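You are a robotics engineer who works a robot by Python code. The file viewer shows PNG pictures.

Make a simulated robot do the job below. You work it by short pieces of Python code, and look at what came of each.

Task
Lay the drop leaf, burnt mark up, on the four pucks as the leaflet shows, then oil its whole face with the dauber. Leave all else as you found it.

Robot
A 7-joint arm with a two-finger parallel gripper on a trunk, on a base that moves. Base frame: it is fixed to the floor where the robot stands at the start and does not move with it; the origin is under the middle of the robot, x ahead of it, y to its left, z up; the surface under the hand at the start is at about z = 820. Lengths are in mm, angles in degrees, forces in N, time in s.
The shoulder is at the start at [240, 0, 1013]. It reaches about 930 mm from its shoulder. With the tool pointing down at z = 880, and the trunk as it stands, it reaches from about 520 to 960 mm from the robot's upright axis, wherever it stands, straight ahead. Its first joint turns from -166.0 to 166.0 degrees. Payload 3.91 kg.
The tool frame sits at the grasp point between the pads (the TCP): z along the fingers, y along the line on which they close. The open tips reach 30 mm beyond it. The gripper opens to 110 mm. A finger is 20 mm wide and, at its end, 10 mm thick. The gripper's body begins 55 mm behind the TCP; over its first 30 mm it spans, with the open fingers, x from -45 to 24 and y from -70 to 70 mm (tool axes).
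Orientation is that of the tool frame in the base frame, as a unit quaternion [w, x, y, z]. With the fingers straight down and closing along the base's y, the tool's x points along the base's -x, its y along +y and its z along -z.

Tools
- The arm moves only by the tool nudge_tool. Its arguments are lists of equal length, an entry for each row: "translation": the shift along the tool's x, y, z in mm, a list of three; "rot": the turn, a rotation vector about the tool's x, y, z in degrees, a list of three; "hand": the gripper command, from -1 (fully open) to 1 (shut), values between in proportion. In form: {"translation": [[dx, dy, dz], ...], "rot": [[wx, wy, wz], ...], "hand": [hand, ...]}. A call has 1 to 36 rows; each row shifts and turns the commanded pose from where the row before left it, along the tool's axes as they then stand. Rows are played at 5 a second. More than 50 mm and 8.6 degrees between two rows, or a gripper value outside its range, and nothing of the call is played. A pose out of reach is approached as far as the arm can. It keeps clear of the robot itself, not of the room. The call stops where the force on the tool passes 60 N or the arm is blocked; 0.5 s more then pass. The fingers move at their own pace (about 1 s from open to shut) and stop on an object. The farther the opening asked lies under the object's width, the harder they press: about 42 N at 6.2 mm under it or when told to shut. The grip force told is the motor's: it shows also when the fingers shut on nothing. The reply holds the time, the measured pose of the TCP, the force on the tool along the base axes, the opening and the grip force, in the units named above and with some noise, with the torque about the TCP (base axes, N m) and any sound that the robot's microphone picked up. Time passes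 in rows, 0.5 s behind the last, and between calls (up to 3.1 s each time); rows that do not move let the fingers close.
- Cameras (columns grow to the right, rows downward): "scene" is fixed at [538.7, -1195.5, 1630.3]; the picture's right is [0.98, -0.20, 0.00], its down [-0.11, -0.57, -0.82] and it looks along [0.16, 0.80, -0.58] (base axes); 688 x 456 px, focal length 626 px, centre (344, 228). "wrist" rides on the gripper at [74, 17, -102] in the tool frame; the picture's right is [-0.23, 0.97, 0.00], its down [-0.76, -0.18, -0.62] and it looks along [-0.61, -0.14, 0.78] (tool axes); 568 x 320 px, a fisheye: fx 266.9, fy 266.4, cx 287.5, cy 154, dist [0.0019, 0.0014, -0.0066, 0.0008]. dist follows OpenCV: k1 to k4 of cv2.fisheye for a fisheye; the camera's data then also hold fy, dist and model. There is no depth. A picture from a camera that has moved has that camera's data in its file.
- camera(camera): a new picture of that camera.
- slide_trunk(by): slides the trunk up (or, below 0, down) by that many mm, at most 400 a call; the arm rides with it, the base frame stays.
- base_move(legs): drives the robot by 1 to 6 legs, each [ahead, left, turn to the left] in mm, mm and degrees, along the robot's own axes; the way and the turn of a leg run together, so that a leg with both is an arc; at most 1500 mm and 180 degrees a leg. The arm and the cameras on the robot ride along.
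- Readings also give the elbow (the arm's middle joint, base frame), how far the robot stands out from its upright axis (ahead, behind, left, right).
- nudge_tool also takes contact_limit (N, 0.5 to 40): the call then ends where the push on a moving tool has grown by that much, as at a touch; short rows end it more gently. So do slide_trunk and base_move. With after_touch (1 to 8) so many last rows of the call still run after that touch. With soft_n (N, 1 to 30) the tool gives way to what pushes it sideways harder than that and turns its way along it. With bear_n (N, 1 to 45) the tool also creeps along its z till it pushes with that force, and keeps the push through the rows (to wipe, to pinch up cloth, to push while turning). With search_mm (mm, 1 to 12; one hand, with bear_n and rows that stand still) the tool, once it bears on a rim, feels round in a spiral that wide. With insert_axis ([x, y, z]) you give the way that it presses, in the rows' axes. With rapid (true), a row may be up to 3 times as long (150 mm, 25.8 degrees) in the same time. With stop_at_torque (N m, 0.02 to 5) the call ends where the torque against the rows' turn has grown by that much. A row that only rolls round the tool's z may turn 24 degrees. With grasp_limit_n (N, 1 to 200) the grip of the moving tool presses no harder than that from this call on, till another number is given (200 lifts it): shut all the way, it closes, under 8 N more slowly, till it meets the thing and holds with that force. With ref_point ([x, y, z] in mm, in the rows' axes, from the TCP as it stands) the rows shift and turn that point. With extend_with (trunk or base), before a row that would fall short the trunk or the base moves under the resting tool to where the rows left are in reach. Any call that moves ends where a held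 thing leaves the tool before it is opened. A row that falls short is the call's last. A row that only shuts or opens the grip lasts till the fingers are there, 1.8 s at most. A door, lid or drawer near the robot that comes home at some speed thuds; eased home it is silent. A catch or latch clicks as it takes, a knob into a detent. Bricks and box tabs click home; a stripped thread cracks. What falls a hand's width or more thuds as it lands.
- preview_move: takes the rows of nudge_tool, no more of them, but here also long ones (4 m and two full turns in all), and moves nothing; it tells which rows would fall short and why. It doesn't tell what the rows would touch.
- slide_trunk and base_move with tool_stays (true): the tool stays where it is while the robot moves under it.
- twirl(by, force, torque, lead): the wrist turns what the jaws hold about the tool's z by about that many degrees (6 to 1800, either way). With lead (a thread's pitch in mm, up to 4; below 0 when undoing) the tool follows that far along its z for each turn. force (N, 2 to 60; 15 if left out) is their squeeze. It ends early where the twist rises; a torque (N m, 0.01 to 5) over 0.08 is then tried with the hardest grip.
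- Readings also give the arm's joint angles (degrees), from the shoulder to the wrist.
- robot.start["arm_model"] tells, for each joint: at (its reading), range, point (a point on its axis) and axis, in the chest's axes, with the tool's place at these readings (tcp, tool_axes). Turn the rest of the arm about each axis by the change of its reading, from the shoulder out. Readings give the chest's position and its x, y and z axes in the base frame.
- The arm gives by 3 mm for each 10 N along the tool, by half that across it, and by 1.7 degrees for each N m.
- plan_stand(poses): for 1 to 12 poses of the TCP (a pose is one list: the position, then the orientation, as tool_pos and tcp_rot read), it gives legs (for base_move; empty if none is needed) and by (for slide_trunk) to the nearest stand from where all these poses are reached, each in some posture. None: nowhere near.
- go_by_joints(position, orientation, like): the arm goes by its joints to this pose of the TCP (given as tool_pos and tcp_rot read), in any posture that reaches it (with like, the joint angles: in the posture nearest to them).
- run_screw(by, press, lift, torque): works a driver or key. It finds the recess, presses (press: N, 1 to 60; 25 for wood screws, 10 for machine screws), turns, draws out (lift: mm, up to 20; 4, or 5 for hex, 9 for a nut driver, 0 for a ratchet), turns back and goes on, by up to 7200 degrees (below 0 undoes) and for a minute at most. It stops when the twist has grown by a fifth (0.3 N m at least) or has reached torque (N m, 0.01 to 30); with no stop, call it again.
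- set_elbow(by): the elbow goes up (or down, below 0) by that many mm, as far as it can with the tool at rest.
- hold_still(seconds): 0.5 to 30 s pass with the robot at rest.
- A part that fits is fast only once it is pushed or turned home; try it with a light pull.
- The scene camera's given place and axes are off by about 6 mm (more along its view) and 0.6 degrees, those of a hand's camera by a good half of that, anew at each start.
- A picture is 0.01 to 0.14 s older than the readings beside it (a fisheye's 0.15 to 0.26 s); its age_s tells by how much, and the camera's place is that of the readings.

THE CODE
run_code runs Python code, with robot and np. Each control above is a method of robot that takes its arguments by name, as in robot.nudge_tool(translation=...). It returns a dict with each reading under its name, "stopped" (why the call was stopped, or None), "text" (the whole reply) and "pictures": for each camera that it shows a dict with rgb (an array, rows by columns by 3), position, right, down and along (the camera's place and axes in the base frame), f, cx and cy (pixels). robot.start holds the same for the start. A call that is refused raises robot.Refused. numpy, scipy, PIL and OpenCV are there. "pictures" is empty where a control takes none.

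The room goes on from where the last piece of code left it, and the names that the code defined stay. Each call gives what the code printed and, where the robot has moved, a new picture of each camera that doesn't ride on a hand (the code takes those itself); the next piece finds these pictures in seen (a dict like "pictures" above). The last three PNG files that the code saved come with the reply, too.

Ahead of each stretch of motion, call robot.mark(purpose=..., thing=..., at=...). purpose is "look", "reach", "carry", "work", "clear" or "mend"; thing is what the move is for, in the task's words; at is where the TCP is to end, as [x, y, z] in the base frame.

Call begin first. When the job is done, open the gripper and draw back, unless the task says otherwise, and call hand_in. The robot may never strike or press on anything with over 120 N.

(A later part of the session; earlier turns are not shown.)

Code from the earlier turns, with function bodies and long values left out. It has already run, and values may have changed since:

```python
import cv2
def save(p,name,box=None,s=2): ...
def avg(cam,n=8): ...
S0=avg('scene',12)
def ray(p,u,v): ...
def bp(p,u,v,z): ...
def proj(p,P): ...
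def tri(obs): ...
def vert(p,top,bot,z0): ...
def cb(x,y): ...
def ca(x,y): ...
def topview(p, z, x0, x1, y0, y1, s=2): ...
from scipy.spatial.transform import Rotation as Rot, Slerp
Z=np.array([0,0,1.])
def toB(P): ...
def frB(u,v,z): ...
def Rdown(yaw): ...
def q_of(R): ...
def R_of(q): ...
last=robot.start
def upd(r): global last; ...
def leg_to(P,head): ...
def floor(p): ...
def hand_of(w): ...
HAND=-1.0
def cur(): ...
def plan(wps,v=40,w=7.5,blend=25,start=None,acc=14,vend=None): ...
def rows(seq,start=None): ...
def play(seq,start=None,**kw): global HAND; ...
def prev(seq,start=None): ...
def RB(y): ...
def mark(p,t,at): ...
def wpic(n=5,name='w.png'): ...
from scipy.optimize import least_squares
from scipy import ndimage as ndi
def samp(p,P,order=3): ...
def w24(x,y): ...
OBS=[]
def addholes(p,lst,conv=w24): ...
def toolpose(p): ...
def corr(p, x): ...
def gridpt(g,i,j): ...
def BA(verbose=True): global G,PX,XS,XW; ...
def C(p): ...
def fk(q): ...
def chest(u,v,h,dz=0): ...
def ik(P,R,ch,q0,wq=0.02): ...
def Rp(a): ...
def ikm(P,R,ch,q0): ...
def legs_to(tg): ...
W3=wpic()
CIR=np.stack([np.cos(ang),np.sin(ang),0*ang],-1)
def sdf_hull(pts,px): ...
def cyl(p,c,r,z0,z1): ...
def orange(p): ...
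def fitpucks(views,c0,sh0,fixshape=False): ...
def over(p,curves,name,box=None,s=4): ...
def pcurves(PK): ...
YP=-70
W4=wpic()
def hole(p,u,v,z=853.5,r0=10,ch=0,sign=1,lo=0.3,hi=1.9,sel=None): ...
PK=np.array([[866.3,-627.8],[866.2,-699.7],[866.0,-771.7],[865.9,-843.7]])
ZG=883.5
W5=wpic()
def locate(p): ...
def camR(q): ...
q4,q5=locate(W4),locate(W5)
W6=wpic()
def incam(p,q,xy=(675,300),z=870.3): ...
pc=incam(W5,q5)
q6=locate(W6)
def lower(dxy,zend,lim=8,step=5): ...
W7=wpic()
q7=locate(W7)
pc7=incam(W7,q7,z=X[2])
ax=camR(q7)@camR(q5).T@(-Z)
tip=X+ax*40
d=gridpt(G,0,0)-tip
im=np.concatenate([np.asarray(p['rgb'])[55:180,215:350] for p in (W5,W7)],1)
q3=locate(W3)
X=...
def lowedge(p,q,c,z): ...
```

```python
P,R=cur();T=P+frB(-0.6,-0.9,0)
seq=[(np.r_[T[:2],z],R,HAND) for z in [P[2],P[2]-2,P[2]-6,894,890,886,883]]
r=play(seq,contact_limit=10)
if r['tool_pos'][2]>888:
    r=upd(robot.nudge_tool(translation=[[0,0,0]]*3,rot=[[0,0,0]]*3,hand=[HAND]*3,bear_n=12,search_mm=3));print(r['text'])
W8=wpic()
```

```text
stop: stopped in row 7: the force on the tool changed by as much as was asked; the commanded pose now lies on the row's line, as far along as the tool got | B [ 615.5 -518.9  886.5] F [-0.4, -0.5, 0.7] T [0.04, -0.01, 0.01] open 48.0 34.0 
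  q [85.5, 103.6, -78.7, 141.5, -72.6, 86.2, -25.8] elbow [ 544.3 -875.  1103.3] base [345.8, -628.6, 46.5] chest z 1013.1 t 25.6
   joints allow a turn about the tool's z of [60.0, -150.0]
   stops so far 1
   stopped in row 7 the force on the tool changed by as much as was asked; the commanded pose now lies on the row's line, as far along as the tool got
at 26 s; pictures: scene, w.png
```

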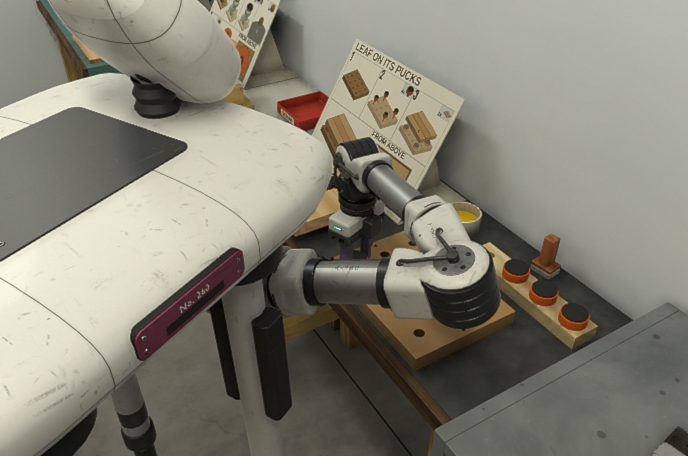

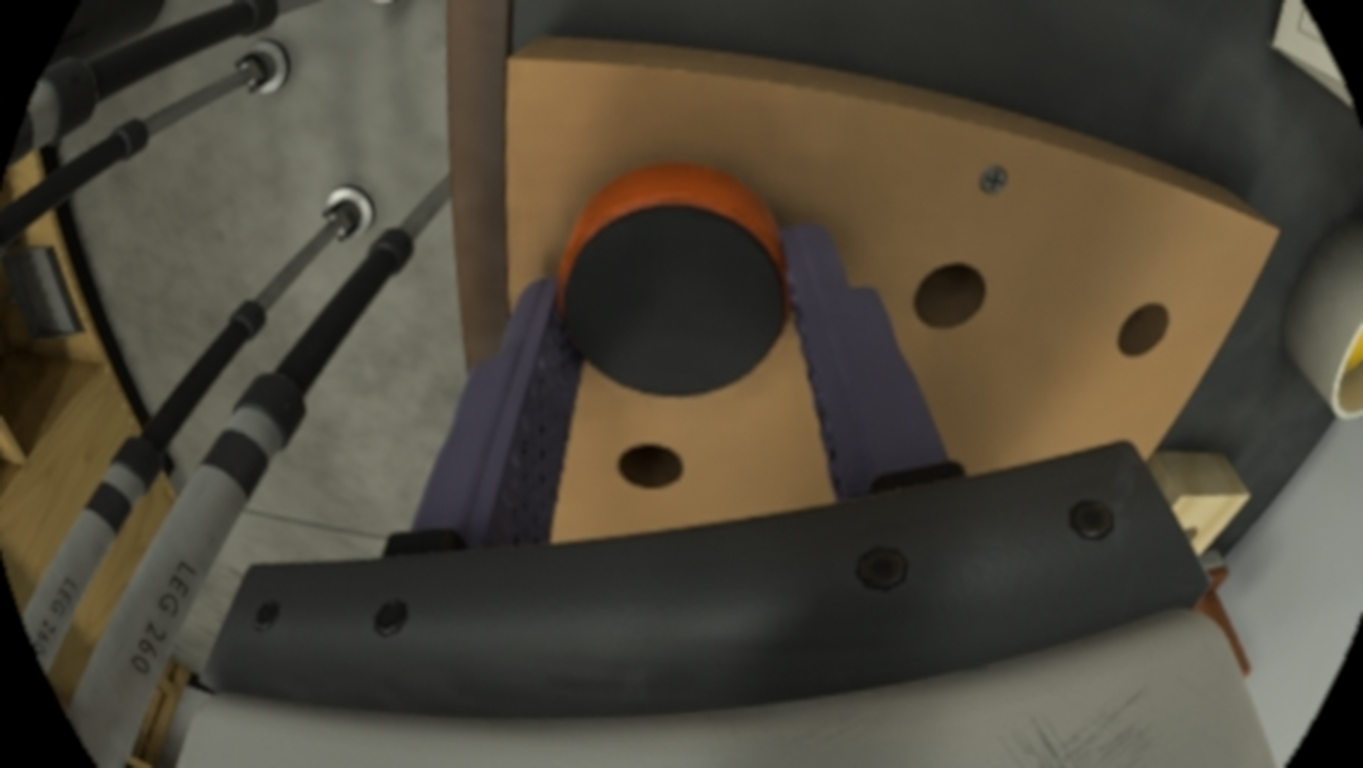

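```python
addholes(W8,{(1,0):(949,295),(2,0):(1143,329),(0,1):(650,466)})
q8=locate(W8);X=q8['position']+camR(q8)@pc; pc8=incam(W8,q8,z=X[2]);X=q8['position']+camR(q8)@pc8
print(toB(X),toB(gridpt(G,0,0)),lowedge(W8,q8,toB(gridpt(G,0,0))[:2],G[2]))
PK=np.array([[866.7,-627.7],[866.5,-699.9],[866.3,-771.9],[866.1,-843.9]])
def fetch(k,name):
    P,R=cur();ho=hand_of(72)
    mark('clear','puck just set',P+[0,0,38])
    play([(P,R,ho)])
    T=frB(PK[k][0]-0.7,PK[k][1],ZG);mark('reach',name,T)
    P,R=cur()
    seq=plan([(np.r_[P[:2],928],None,ho),(np.r_[T[:2],928],RB(YP),None),(T,None,None)],blend=20,acc=10,v=45)+[(T,RB(YP),hand_of(38))]
    return play(seq)
fetch(1,'second puck')
W9=wpic()
```

```text
(1, 0) [395.6 123.3] 9.9 0.1
(2, 0) [476.2 137.3] 9.8 0.1
(0, 1) [270.7 194.2] 9.8 0.1
cam shift [-0.6 -0.7 -2.2] [ 0.4 -0.4 -0.3] (0.1deg)
puck px [280.2 128.8] r 24.16
[ 615.6 -520.3  872.2] [ 615.5 -519.6  852.2] (array([ 615.6, -520. ,   25.1]), array([ 615.6, -519.8]))
stop: None | B [ 617.2 -521.7  885.9] F [-0.2, -0.3, 0.2] T [-0.01, 0.01, 0.02] open 71.7 0.1 
  q [85.6, 103.5, -78.8, 141.4, -72.6, 86.3, -26.0] elbow [ 544.3 -875.  1103.3] base [345.8, -628.6, 46.5] chest z 1013.2 t 26.4
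   mean force [-0.72, 0.23, -0.04]
   joints allow a turn about the tool's z of [60.0, -150.0]
   stops so far 1
stop: None | B [ 865.6 -698.2  886. ] F [0.2, 0.9, -0.5] T [0.01, 0.01, -0.02] open 48.1 41.6 
  q [85.0, 97.2, -85.6, 93.2, -82.8, 93.9, -74.4] elbow [ 550.6 -879.7 1061.5] base [345.8, -628.6, 46.5] chest z 1013.2 t 30.3
   joints allow a turn about the tool's z of [250.0, -90.0]
   stops so far 1
at 30 s; pictures: scene, w.png
```

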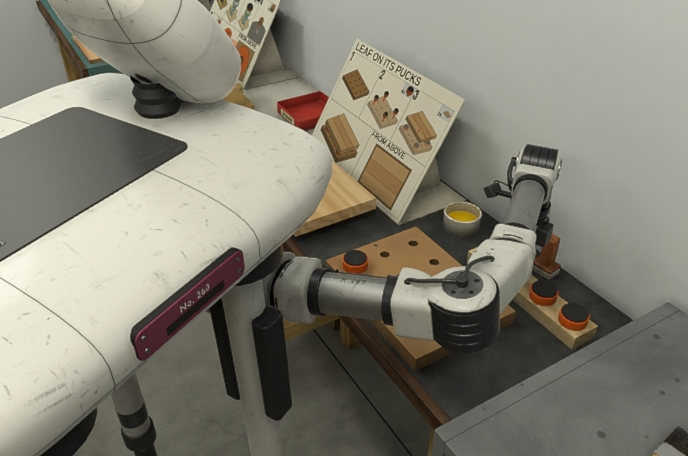

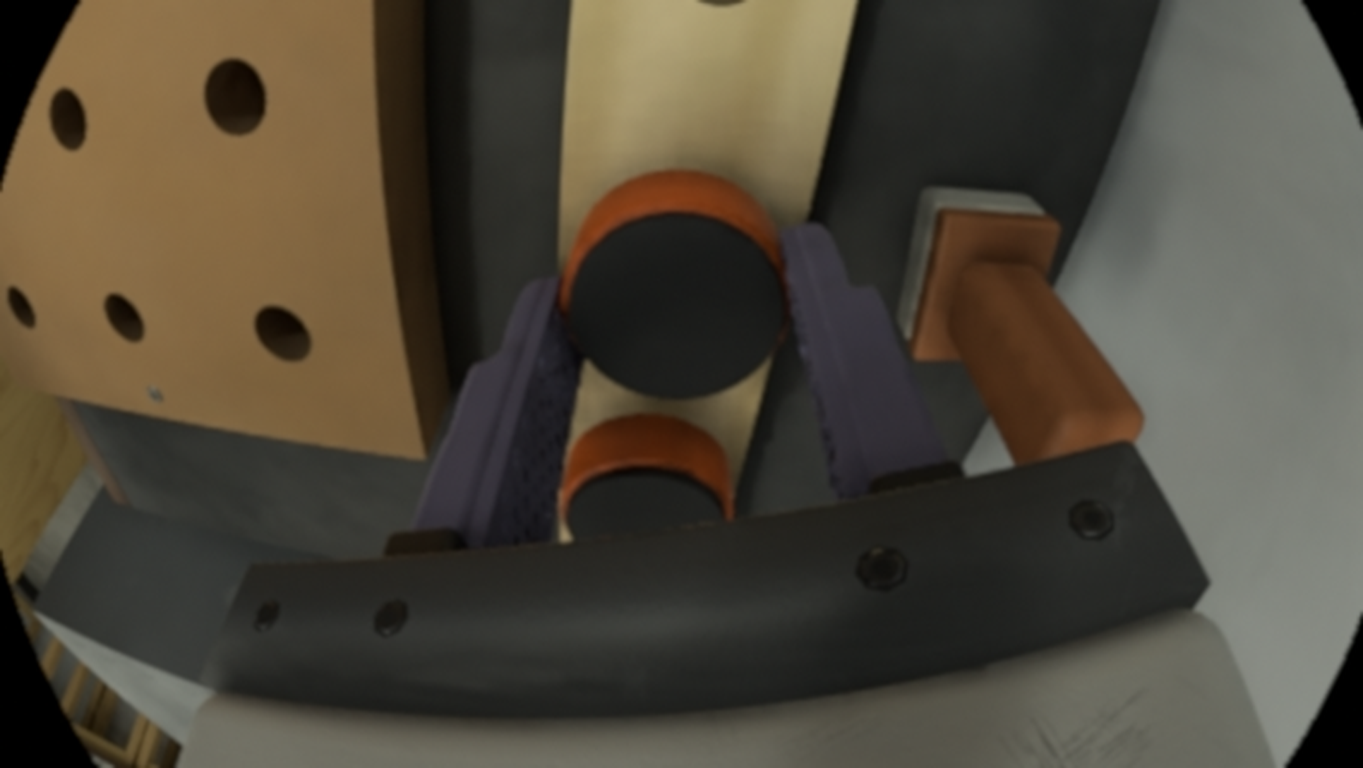

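```python
# where the hand itself hides the picture
MASK=np.zeros((320,568),np.uint8)
for poly in [[(250,555),(1130,432),(1215,585),(1290,768),(170,768),(200,680)],[(520,275),(555,270),(580,195),(675,150),(770,195),(825,215),(885,285),(970,470),(380,545),(460,365)]]:
    cv2.fillPoly(MASK,[np.int32(np.array(poly)/2.4)],1)
cv2.fillPoly(MASK,[np.int32(np.array([(585,385),(675,405),(790,375),(820,490),(562,530)])/2.4)],0)
FILLED={(0,0)}
def autoholes(p,mask=MASK):
    q=C(p);n=0
    for i in range(3):
        for j in range(4):
            if (i,j) in FILLED: continue
            c=gridpt(G,i,j);ring=proj(q,c+12.5*CIR)
            if ring.min()<2 or ring[:,0].max()>565 or ring[:,1].max()>317: continue
            if np.hypot(*(ring-[287.5,154]).T).max()>290: continue
            if mask[ring[:,1].round().astype(int),ring[:,0].round().astype(int)].any(): continue
            if any(sdf_hull(cyl(q,toB(gridpt(G,*f)),26,852,874),ring).min()<0 for f in FILLED): continue
            try: uv,r,e=hole(p,*proj(q,c),z=G[2],hi=1.5,lo=.5)
            except Exception: continue
            if 8.7<r<10.4 and e<.4: OBS.append((p,i,j,uv));n+=1
    print('holes',n);return n
def locate(p):
    ob=[(i,j,uv) for q,i,j,uv in OBS if q is p]
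    f=lambda x:np.r_[np.concatenate([(proj(corr(C(p),x),gridpt(G,i,j))-uv)/.2 for i,j,uv in ob]),x/[1,1,1,.12,.12,.12]]
    s=least_squares(f,np.zeros(6));q=corr(C(p),s.x);print('cam shift',toB(q['position']-C(p)['position']),s.x[3:]*10,'(0.1deg)');return q
EST=None
def meas(): return np.array(last['tool_pos'],float),R_of(last['tcp_rot'])
def cur(): return (EST[0].copy(),EST[1].copy()) if EST is not None and EST[2] is last else meas()
def setest(p,q):
    global EST
    c=C(p);D=camR(q)@np.linalg.inv(camR(c));P,R=toolpose(p);EST=(q['position']+D@(P-c['position']),Rot.from_matrix(D@R).as_matrix(),last);print('est',toB(EST[0]))
def play(seq,start=None,**kw):
    global HAND,EST
    a=rows(seq,start)
    for i in range(0,len(seq),36):
        r=robot.nudge_tool(**{k:x[i:i+36] for k,x in a.items()},**kw)
        HAND=a['hand'][i:i+36][-1]
        if r['stopped']: break
    upd(r);Pm,Rm=meas();P,R,_=seq[-1]
    if not r['stopped'] and np.linalg.norm(Pm-P)<6 and 'bear_n' not in kw:
        EST=(P+.25*(Pm-P),R@Rot.from_rotvec(.25*Rot.from_matrix(R.T@Rm).as_rotvec()).as_matrix(),last)
    return r
def puck_in_hand(p):
    autoholes(p);q=locate(p);setest(p,q);return incam(p,q,z=870.5),camR(q).T@(-Z)
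def carry(ij,name,pcax):
    P,R=cur();H=gridpt(G,*ij);global ZS
    ZS=P[2]+2.1
    off=(QG['position']+camR(QG)@pcax[0]-P)[:2]
    T=np.r_[H[:2]-off,ZS];mark('carry',name,T)
    play(plan([(P+[0,0,50],None,None),(T+[0,0,48],R,None),(T+[0,0,28],None,None)],blend=20,acc=10,v=45))
def aim(p,ij,pcax):
    autoholes(p);q=locate(p);setest(p,q);X=q['position']+camR(q)@pcax[0];X=q['position']+camR(q)@incam(p,q,z=X[2])
    d=gridpt(G,*ij)-(X+camR(q)@pcax[1]*40);print('offset',toB(d));return d
PCA=puck_in_hand(W9);QG=locate(W9)
carry((2,0),'second puck',PCA)
W10=wpic();d=aim(W10,(2,0),PCA)
```

```text
holes 5
cam shift [ 1.9 -1.5 -1.5] [-0.5  1.3  1.2] (0.1deg)
est [ 867.8 -699.8  884.5]
puck px [281.7 130.6] r 23.94
cam shift [ 1.9 -1.5 -1.5] [-0.5  1.3  1.2] (0.1deg)
stop: None | B [ 755.3 -519.5  916.2] F [0.4, 0.9, -0.7] T [-0.01, 0.03, 0.0] open 48.1 41.2 
  q [76.3, 102.8, -81.1, 115.9, -74.9, 92.3, -42.2] elbow [ 588.2 -836.4 1096.8] base [345.8, -628.6, 46.5] chest z 1013.2 t 32.7
   joints allow a turn about the tool's z of [110.0, -130.0]
   stops so far 1
holes 3
cam shift [-1.4  0.1  1.3] [-0.4 -0.8 -0.7] (0.1deg)
est [ 753.7 -519.5  917.6]
puck px [281.4 130.5] r 23.31
offset [  0.3  -0.1 -11.8]
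at 33 s; pictures: scene, w.png
```

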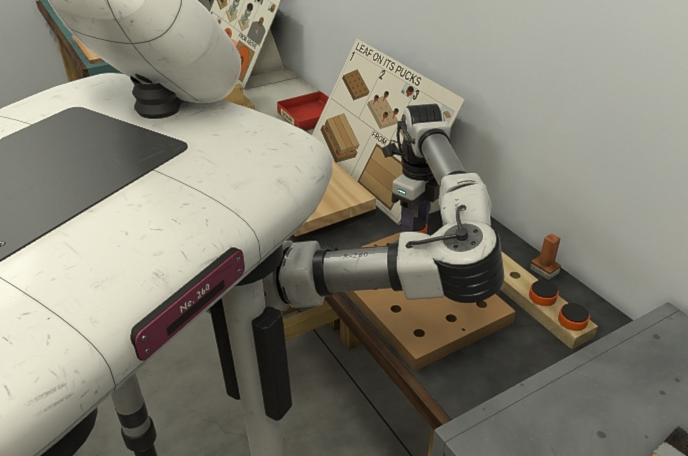

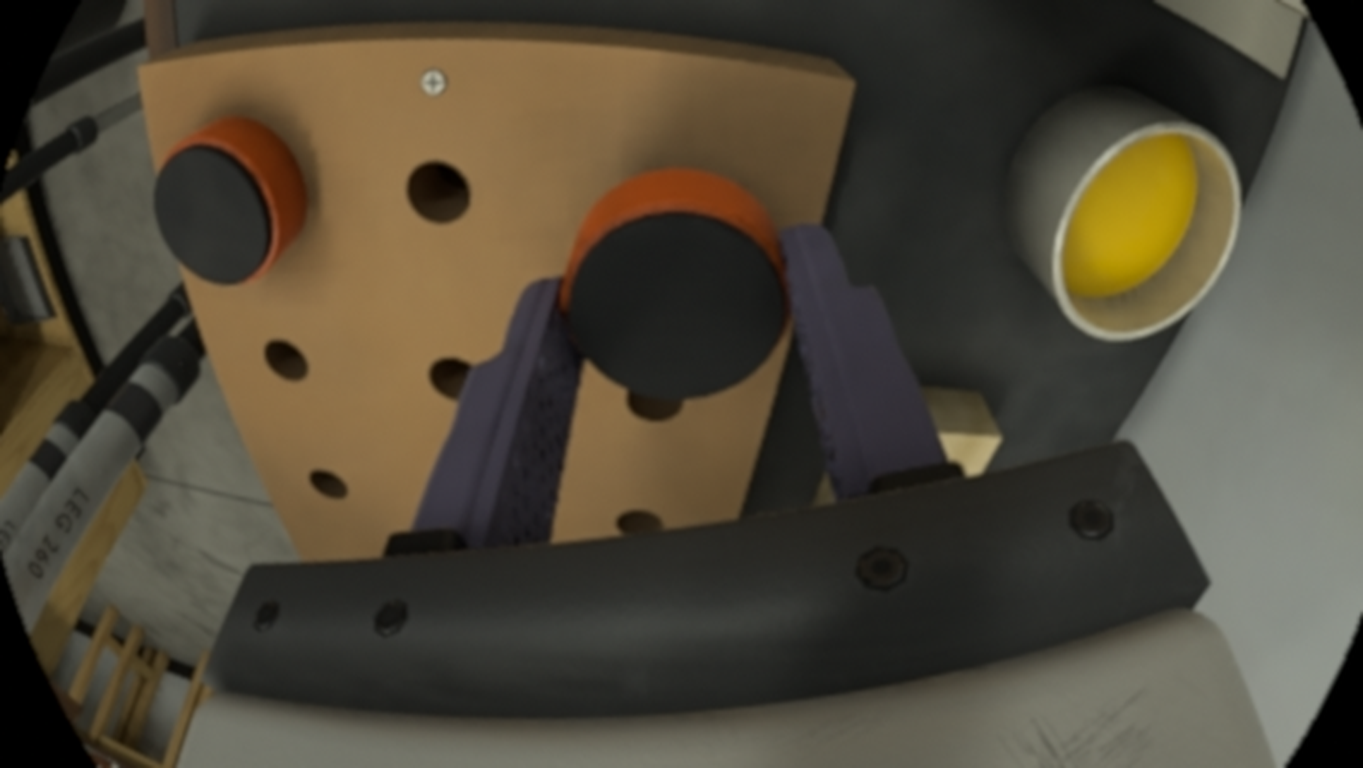

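```python
def seat(d,pcax,ij):
    P,R=cur();z0=last['tool_pos'][2];depth=-d[2]+20
    r=lower(np.r_[d[:2],0]+frB(0,-0.3,0),P[2]-depth-2,lim=10)
    p=wpic();FILLED.add(ij);autoholes(p);q=locate(p);setest(p,q);X=q['position']+camR(q)@pcax[0];print('top',toB(X),'hole',toB(gridpt(G,*ij)))
    return p
W11=seat(d,PCA,(2,0))
```

```text
stop: stopped in row 8: the force on the tool changed by as much as was asked; the commanded pose now lies on the row's line, as far along as the tool got | B [ 755.2 -518.9  887. ] F [-0.4, 0.6, 1.5] T [-0.01, 0.0, -0.02] open 48.1 41.4 
  q [76.3, 100.9, -84.3, 117.1, -78.0, 90.1, -41.8] elbow [ 587.4 -840.7 1083.3] base [345.8, -628.6, 46.5] chest z 1013.1 t 35.1
   joints allow a turn about the tool's z of [160.0, -130.0]
   stops so far 1
   stopped in row 8 the force on the tool changed by as much as was asked; the commanded pose now lies on the row's line, as far along as the tool got
holes 3
cam shift [ 0.6 -0.6 -2.4] [0.4 1.2 0.1] (0.1deg)
est [ 756.1 -519.3  884.6]
top [ 756.6 -520.1  872.8] hole [ 755.9 -519.9  852.2]
at 35 s; pictures: scene, w.png
```

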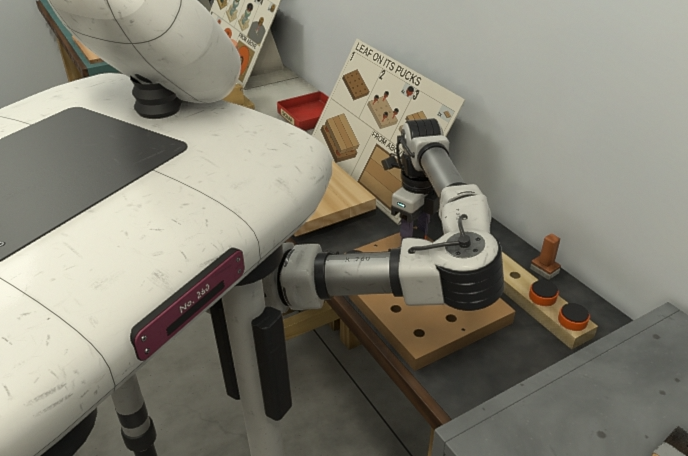

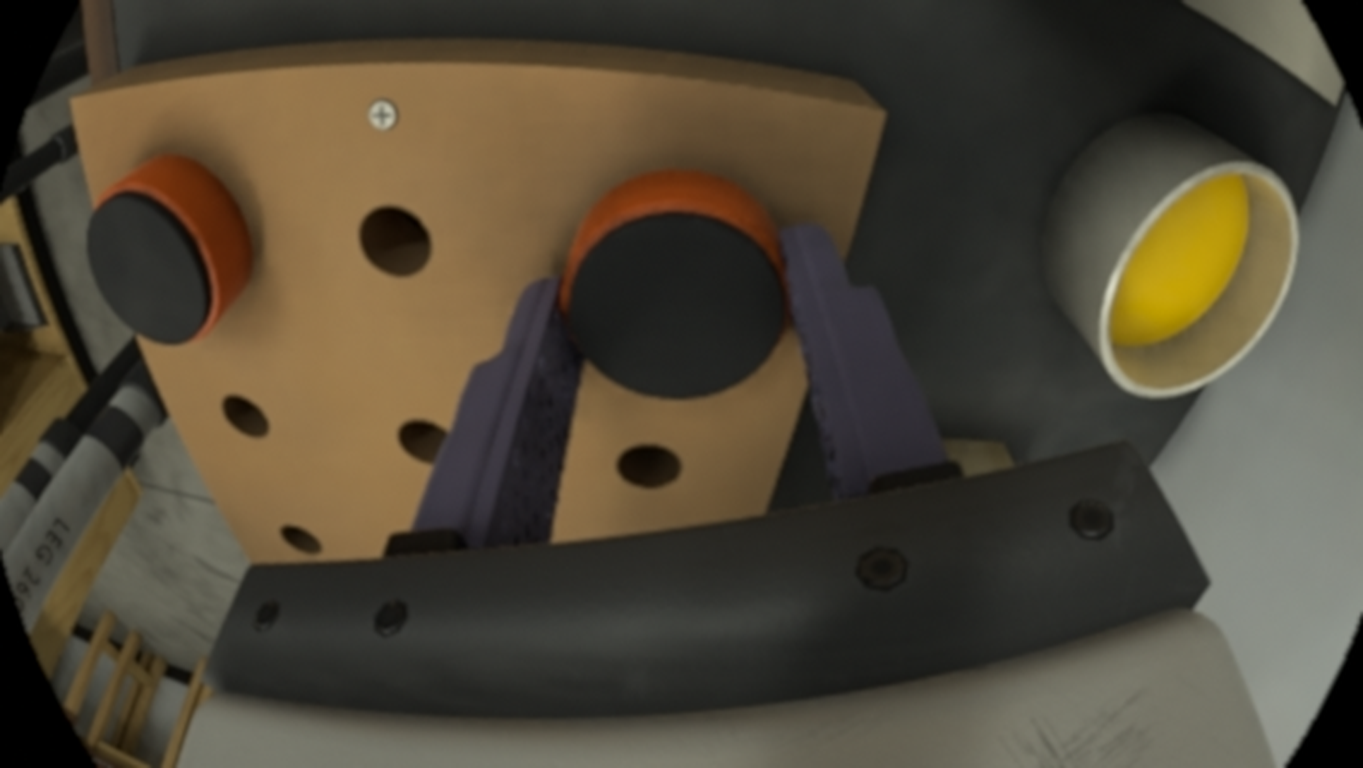

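```python
r=fetch(2,'third puck')
W12=wpic(name='w0.png')
assert 46<r['opening']<51 and not r['stopped']
PCA=puck_in_hand(W12);QG=locate(W12)
H=gridpt(G,0,3);t=robot.preview_move(**rows(plan([(np.r_[H[:2],935],None,None),(np.r_[H[:2],884],None,None)])))['text'];print(t)
if t.startswith('every'):
    carry((0,3),'third puck',PCA)
    W13=wpic();d=aim(W13,(0,3),PCA)
```

```text
stop: None | B [ 754.6 -520.9  885.7] F [0.4, -0.1, -1.1] T [-0.01, -0.01, 0.0] open 71.8 0.2 
  q [76.3, 100.9, -84.4, 117.1, -78.1, 90.0, -41.8] elbow [ 592.6 -840.4 1082.8] base [345.8, -628.6, 46.5] chest z 1013.2 t 35.8
   mean force [0.04, -0.05, 0.82]
   joints allow a turn about the tool's z of [160.0, -130.0]
   stops so far 1
stop: None | B [ 863.5 -771.   884.4] F [0.0, 0.6, -0.5] T [-0.02, 0.0, -0.02] open 47.7 42.0 
  q [90.2, 96.6, -85.5, 88.7, -83.3, 94.5, -83.6] elbow [ 524.5 -899.9 1058.8] base [345.8, -628.6, 46.5] chest z 1013.2 t 39.3
   joints allow a turn about the tool's z of [260.0, -80.0]
   stops so far 1
holes 2
cam shift [ 1.2 -1.1 -2.2] [-0.4  1.5  0.6] (0.1deg)
est [ 865.  -772.2  882.3]
puck px [281.4 130.7] r 24.08
cam shift [ 1.2 -1.1 -2.2] [-0.4  1.5  0.6] (0.1deg)
every row is in reach
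stop: None | B [ 613.  -726.7  917.1] F [0.2, -0.1, -0.3] T [0.01, 0.0, 0.02] open 47.5 41.2 
  q [117.0, 83.7, -66.3, 137.3, -76.3, 110.4, -61.2] elbow [ 367.3 -956.5  986.7] base [345.8, -628.6, 46.5] chest z 1012.9 t 42.3
   joints allow a turn about the tool's z of [0.0, -110.0]
   stops so far 1
holes 3
cam shift [-0.4 -0.4 -0.7] [-0.2 -0.4 -0.1] (0.1deg)
est [ 612.5 -727.2  916.5]
puck px [281.3 130.8] r 23.82
offset [  0.6  -0.9 -11.7]
at 42 s; pictures: scene, w0.png, w.png
```

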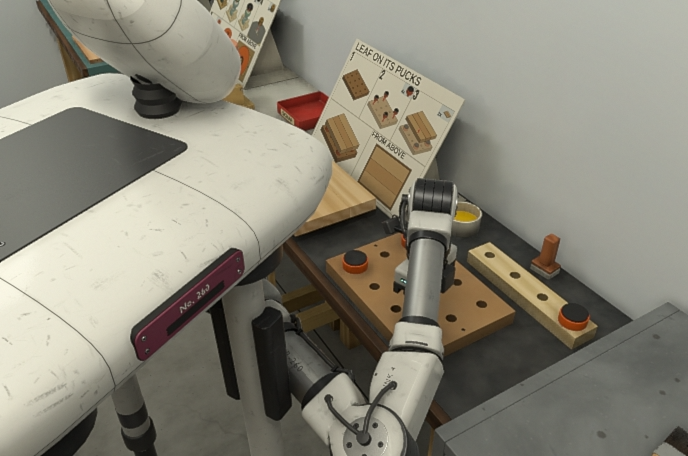

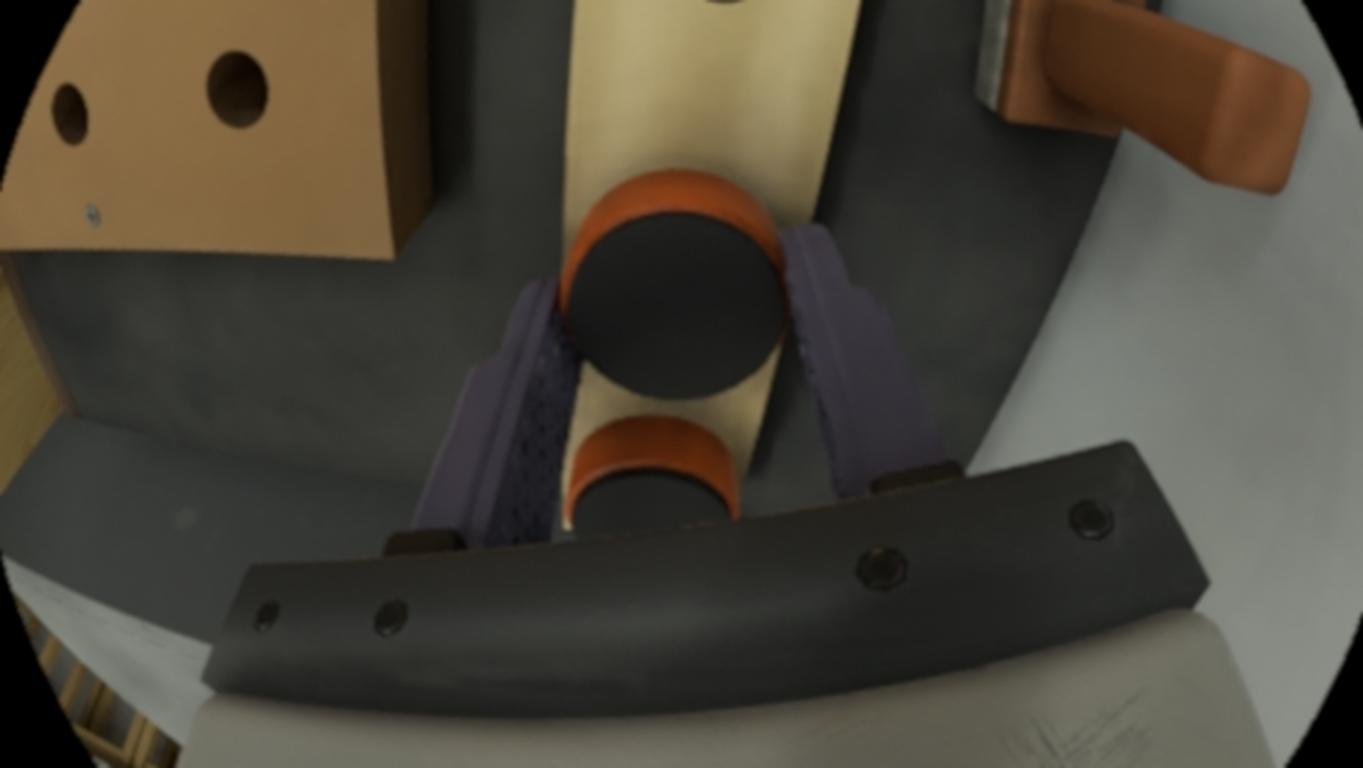

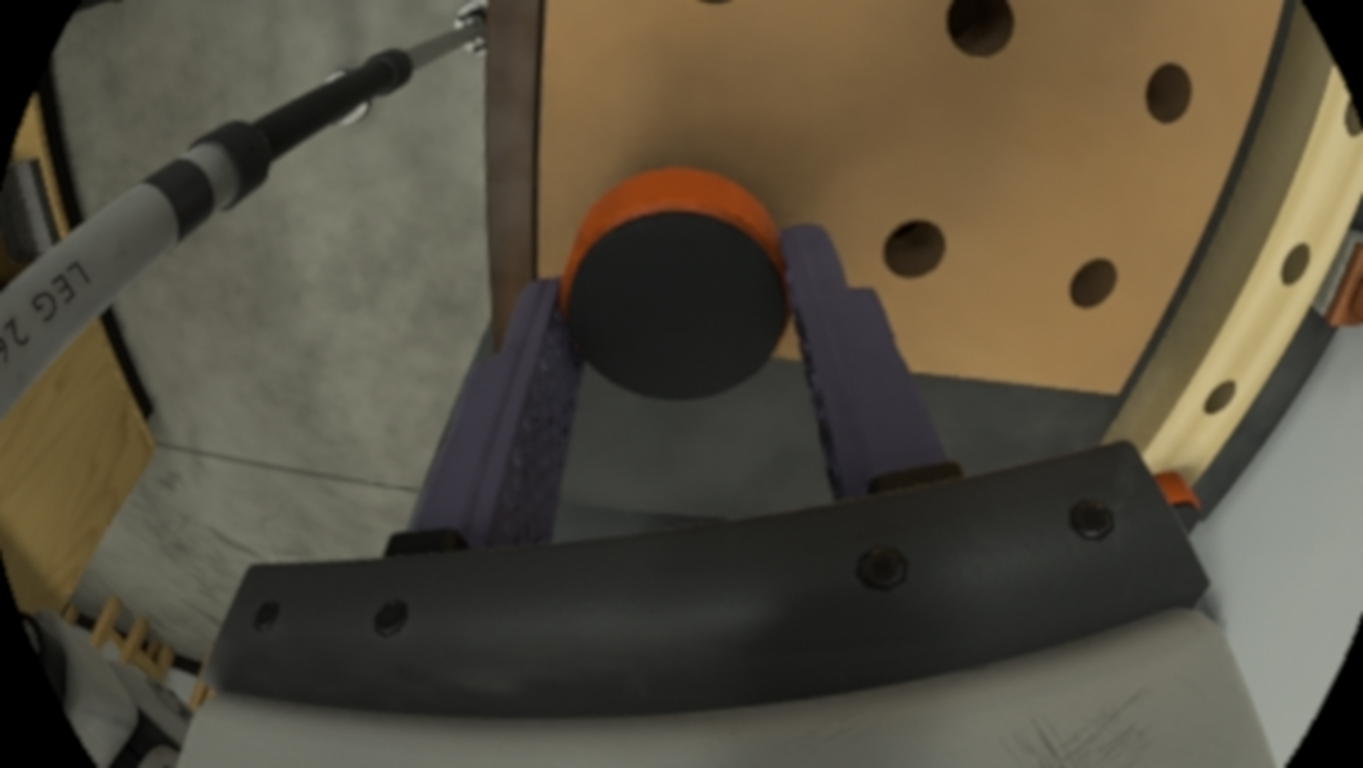

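```python
X,e=tri([(C(W9),*w24(33,611)),(C(W5),*w24(95,672)),(C(W4),*w24(118,612)),(C(W3),*w24(247,487)),(C(S0),435,429)]);print('cabinet corner',toB(X),e)
W14=seat(d,PCA,(0,3))
```

```text
cabinet corner [ 494.1 -925.9  901.6] [array([ 1.8, -0.8]), array([-1. , -1.9]), array([-0.4,  1.5]), array([-0.4,  0.7]), array([ 0.2, -0.8])]
stop: stopped in row 8: the force on the tool changed by as much as was asked; the commanded pose now lies on the row's line, as far along as the tool got | B [ 614.3 -728.5  886.5] F [-0.5, 0.5, 0.6] T [0.0, 0.03, -0.01] open 47.5 41.1 
  q [116.9, 77.7, -69.2, 138.5, -82.5, 112.8, -61.7] elbow [ 369.9 -950.4  945.6] base [345.8, -628.6, 46.5] chest z 1011.3 t 44.7
   joints allow a turn about the tool's z of [10.0, -110.0]
   stops so far 1
   stopped in row 8 the force on the tool changed by as much as was asked; the commanded pose now lies on the row's line, as far along as the tool got
holes 2
cam shift [-0.2 -1.5 -1.7] [-0.7 -0.6 -0.5] (0.1deg)
est [ 614.  -730.1  884.9]
top [ 615.  -730.   873.1] hole [ 615.1 -730.2  852.2]
at 45 s; pictures: scene, w.png
```

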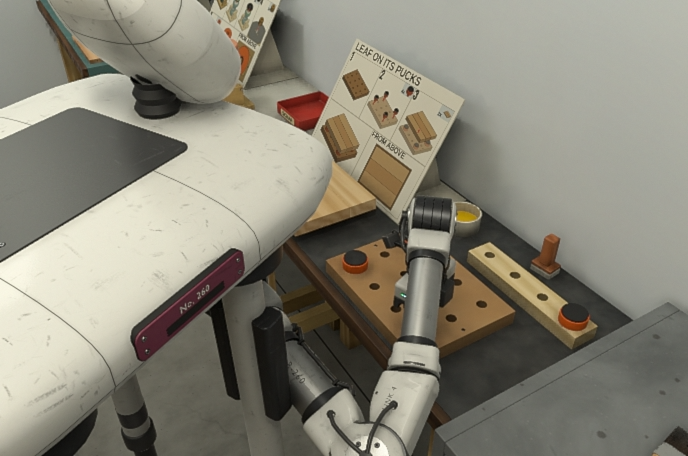

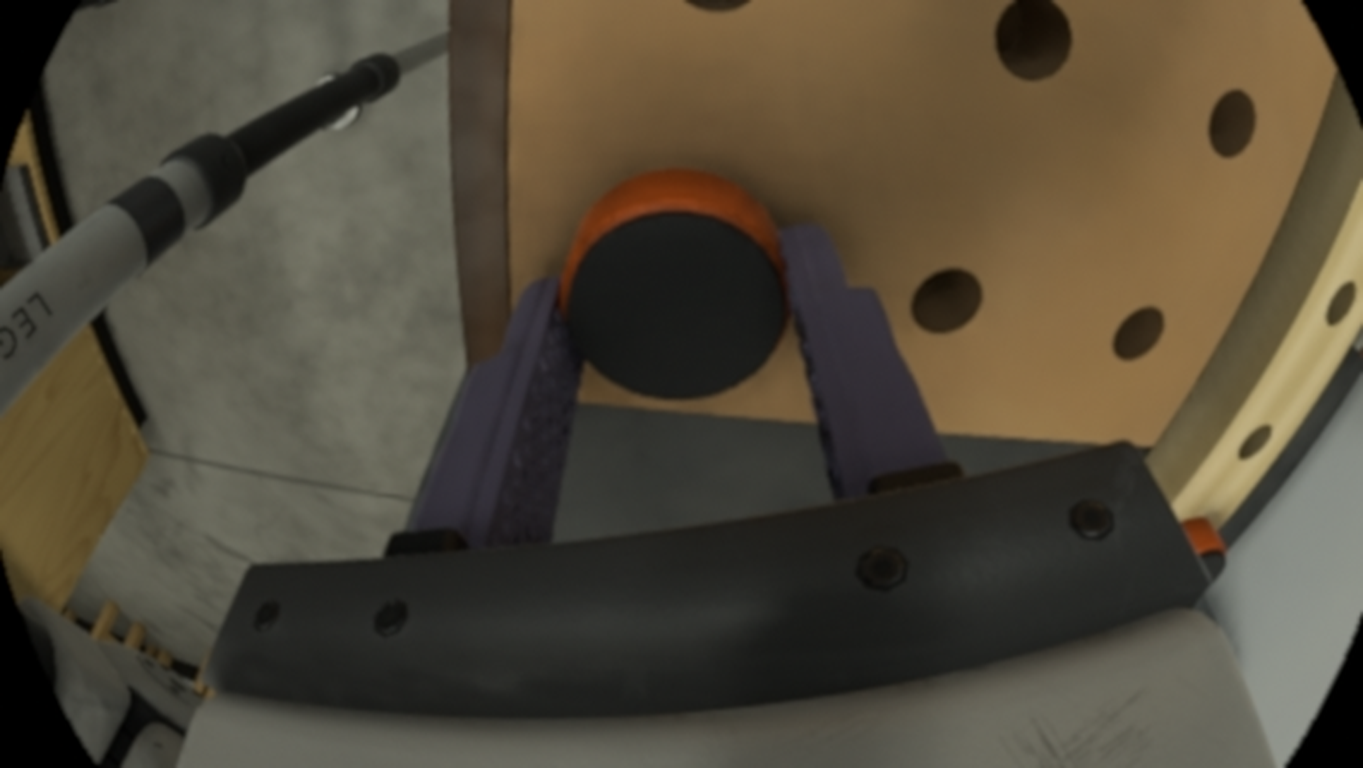

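```python
P,R=cur();ho=hand_of(72)
mark('clear','third puck',P+[0,0,90])
play([(P,R,ho)]);P,R=cur()
upd(robot.slide_trunk(by=90))
T=frB(PK[3][0]-0.7,PK[3][1],ZG);mark('reach','fourth puck',T)
play(plan([(np.r_[T[:2],955],RB(YP),None)],acc=12,v=45))
if last['elbow'][2]>1055:
    r=play(plan([(T,RB(YP),None)],acc=10)+[(T,RB(YP),hand_of(38))])
W15=wpic()
```

```text
stop: None | B [ 614.3 -728.5  886.5] F [0.5, -0.2, -0.1] T [-0.03, 0.02, 0.02] open 71.7 0.0 
  q [116.9, 77.7, -69.3, 138.5, -82.5, 112.7, -61.7] elbow [ 369.9 -950.4  945.6] base [345.8, -628.6, 46.5] chest z 1011.4 t 45.4
   mean force [-0.1, 0.0, 0.04]
   joints allow a turn about the tool's z of [10.0, -110.0]
   stops so far 1
stop: None | B [ 614.7 -728.5  975.9] F [-0.6, 0.0, 0.6] T [0.0, 0.0, 0.01] open 71.7 0.1 
  q [117.1, 77.6, -69.5, 138.6, -82.7, 112.7, -61.9] elbow [ 368.  -951.6 1035.3] base [345.8, -628.6, 46.5] chest z 1103.5 t 47.1
   stops so far 1
stop: None | B [ 865.1 -844.2  955.4] F [0.4, 0.7, -0.1] T [0.01, -0.02, -0.01] open 71.7 0.0 
  q [93.4, 92.8, -84.8, 82.1, -87.7, 95.5, -93.8] elbow [ 512.7 -913.2 1125.1] base [345.8, -628.6, 46.5] chest z 1105.5 t 49.4
   joints allow a turn about the tool's z of [260.0, -70.0]
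   stops so far 1
stop: None | B [ 863.5 -846.1  883.2] F [0.4, 0.3, 0.3] T [-0.01, -0.01, 0.01] open 48.2 42.1 
  q [93.8, 87.6, -89.7, 82.8, -92.1, 90.0, -93.7] elbow [ 511.1 -913.2 1087.4] base [345.8, -628.6, 46.5] chest z 1105.5 t 51.7
   joints allow a turn about the tool's z of [260.0, -70.0]
   stops so far 1
at 52 s; pictures: scene, w.png
```

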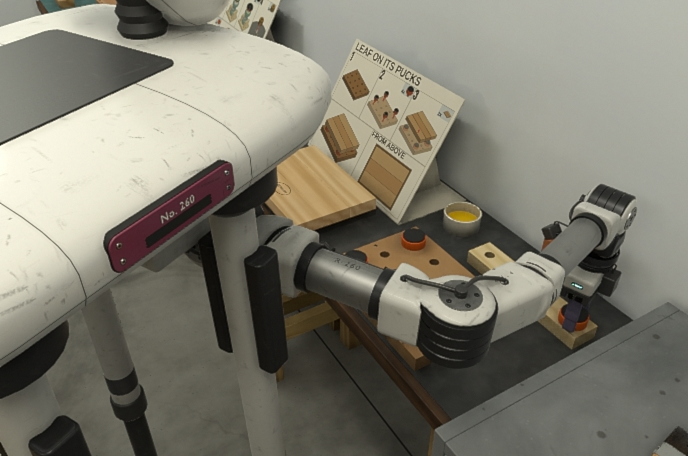

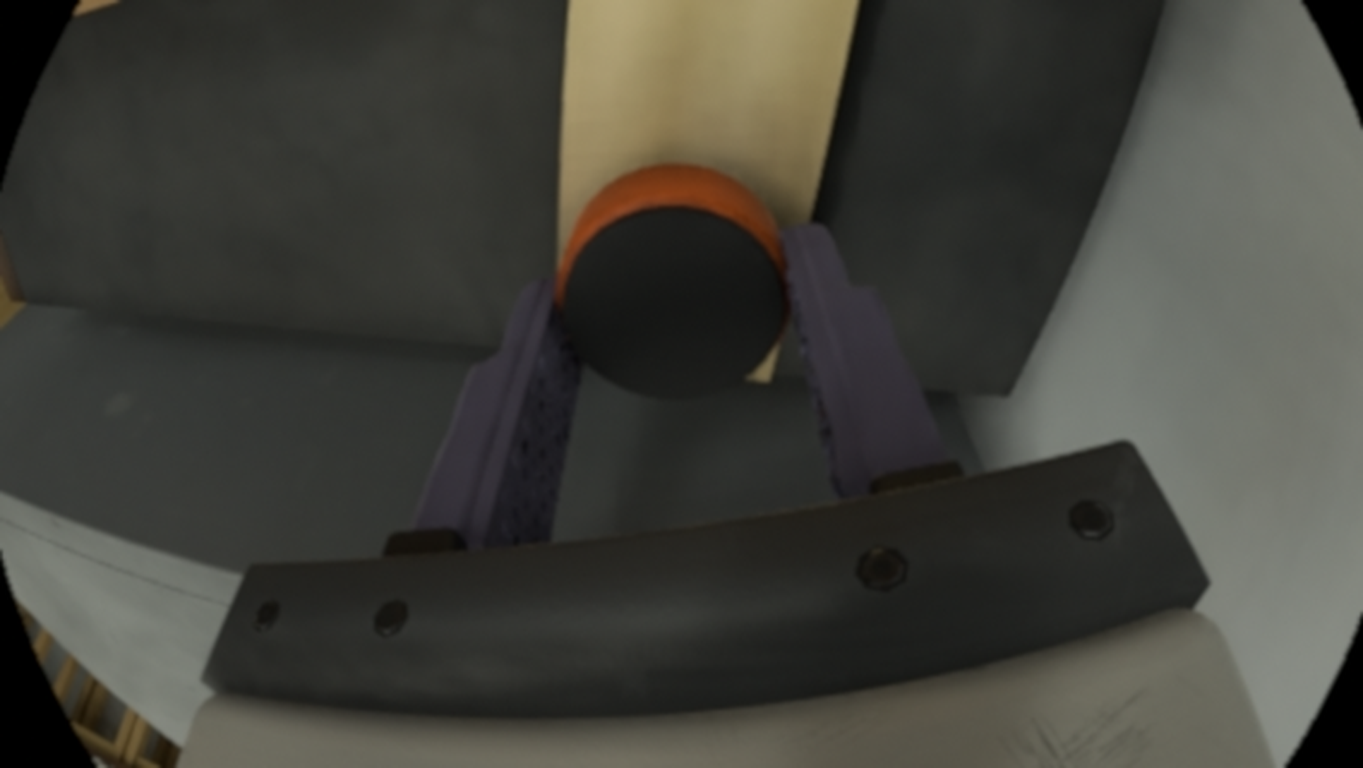

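```python
QG=C(W15);P,R=cur();QG['position']=QG['position']+P-meas()[0];print(toB(P))
PCA=(incam(W15,QG,z=871),camR(QG).T@(-Z));print(PCA[0],pc)
carry((2,3),'fourth puck',PCA)
W16=wpic();d=aim(W16,(2,3),PCA)
```

```text
[ 864.9 -844.5  883.4]
puck px [280.1 129.4] r 24.01
[ -3.7 -12.4 133.9] [ -3.5 -12.6 133.1]
stop: None | B [ 754.5 -733.   912. ] F [-0.4, 1.4, -0.6] T [0.0, 0.0, 0.0] open 47.8 42.3 
  q [102.9, 88.6, -87.1, 115.9, -89.8, 93.1, -69.8] elbow [ 457.2 -938.6 1099.7] base [345.8, -628.6, 46.5] chest z 1104.4 t 53.9
   joints allow a turn about the tool's z of [240.0, -100.0]
   stops so far 1
holes 1
cam shift [ 0.7 -0.7  0. ] [-0.3  0.4 -0. ] (0.1deg)
est [ 755.4 -733.7  912.1]
puck px [280.3 129.5] r 24.04
offset [ 0.5  1.7 -9.1]
at 54 s; pictures: scene, w.png
```

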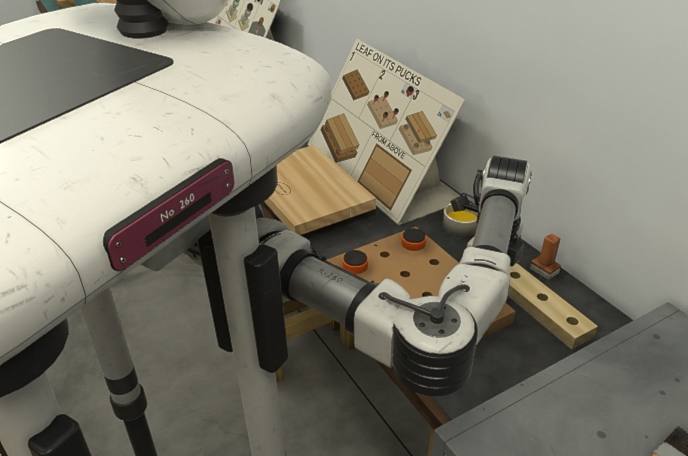

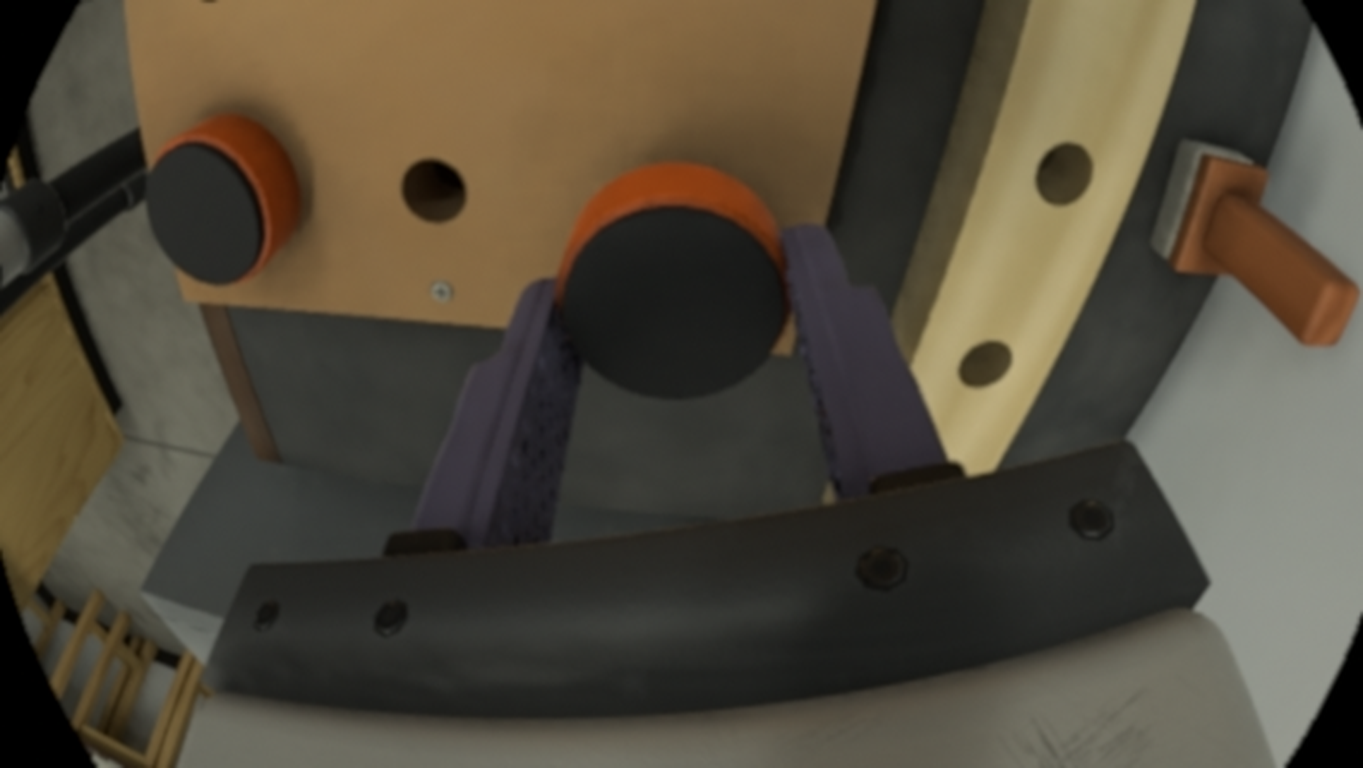

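```python
p=W16;ref=[(gridpt(G,i,j),uv) for q,i,j,uv in OBS if q is p]
for k,xy in [(1,(1063,173)),(2,(985,363))]:
    uv,r,e=hole(p,*w24(*xy),z=850,hi=1.5,lo=.5);ref.append((frB(*PK[k],850),uv));print(r,e)
uv,r,e=hole(p,*w24(205,212),z=872.5,r0=23.5,lo=.8,hi=1.15);print(r,e);ref.append((np.r_[gridpt(G,0,3)[:2],872.6],uv))
s=least_squares(lambda x:np.r_[np.concatenate([(proj(corr(C(p),x),X)-uv)/w for (X,uv),w in zip(ref,[.2,.35,.35,.5])]),x/[1,1,1,.12,.12,.12]],np.zeros(6));print(s.x,s.fun)
q=corr(C(p),s.x);setest(p,q);X=q['position']+camR(q)@PCA[0]
d=gridpt(G,2,3)-(X+camR(q)@PCA[1]*40);print(toB(d))
def seat2(d,pcax,ij):
    P,R=cur();return lower(np.r_[d[:2],0]+frB(0,-0.3,0),P[2]+d[2]-22,lim=10)
if np.linalg.norm(toB(d)[:2]-[.5,1.7])<1.2:
    seat2(d,PCA,(2,3));W17=wpic()
```

```text
10.295244094573606 0.09900132585929652
10.196579154633469 0.10913019716908329
24.203285385104348 0.6738248051275677
[ 0.4  0.4  1.2 -0.   0.  -0.1] [ 0.2 -0.3 -0.4  0.2  0.1 -0.2  0.   1.   0.4  0.4  1.2 -0.1  0.2 -0.6]
est [ 755.1 -734.1  911.3]
[ 0.9  1.9 -8.4]
stop: None | B [ 755.  -730.4  886.3] F [1.1, -3.8, 4.9] T [-0.02, 0.05, 0.0] open 48.0 42.1 
  q [102.7, 86.9, -90.4, 115.8, -93.1, 91.0, -69.4] elbow [ 460.1 -936.3 1085.2] base [345.8, -628.6, 46.5] chest z 1104.5 t 55.8
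   joints allow a turn about the tool's z of [240.0, -100.0]
   stops so far 1
at 56 s; pictures: scene, w.png
```

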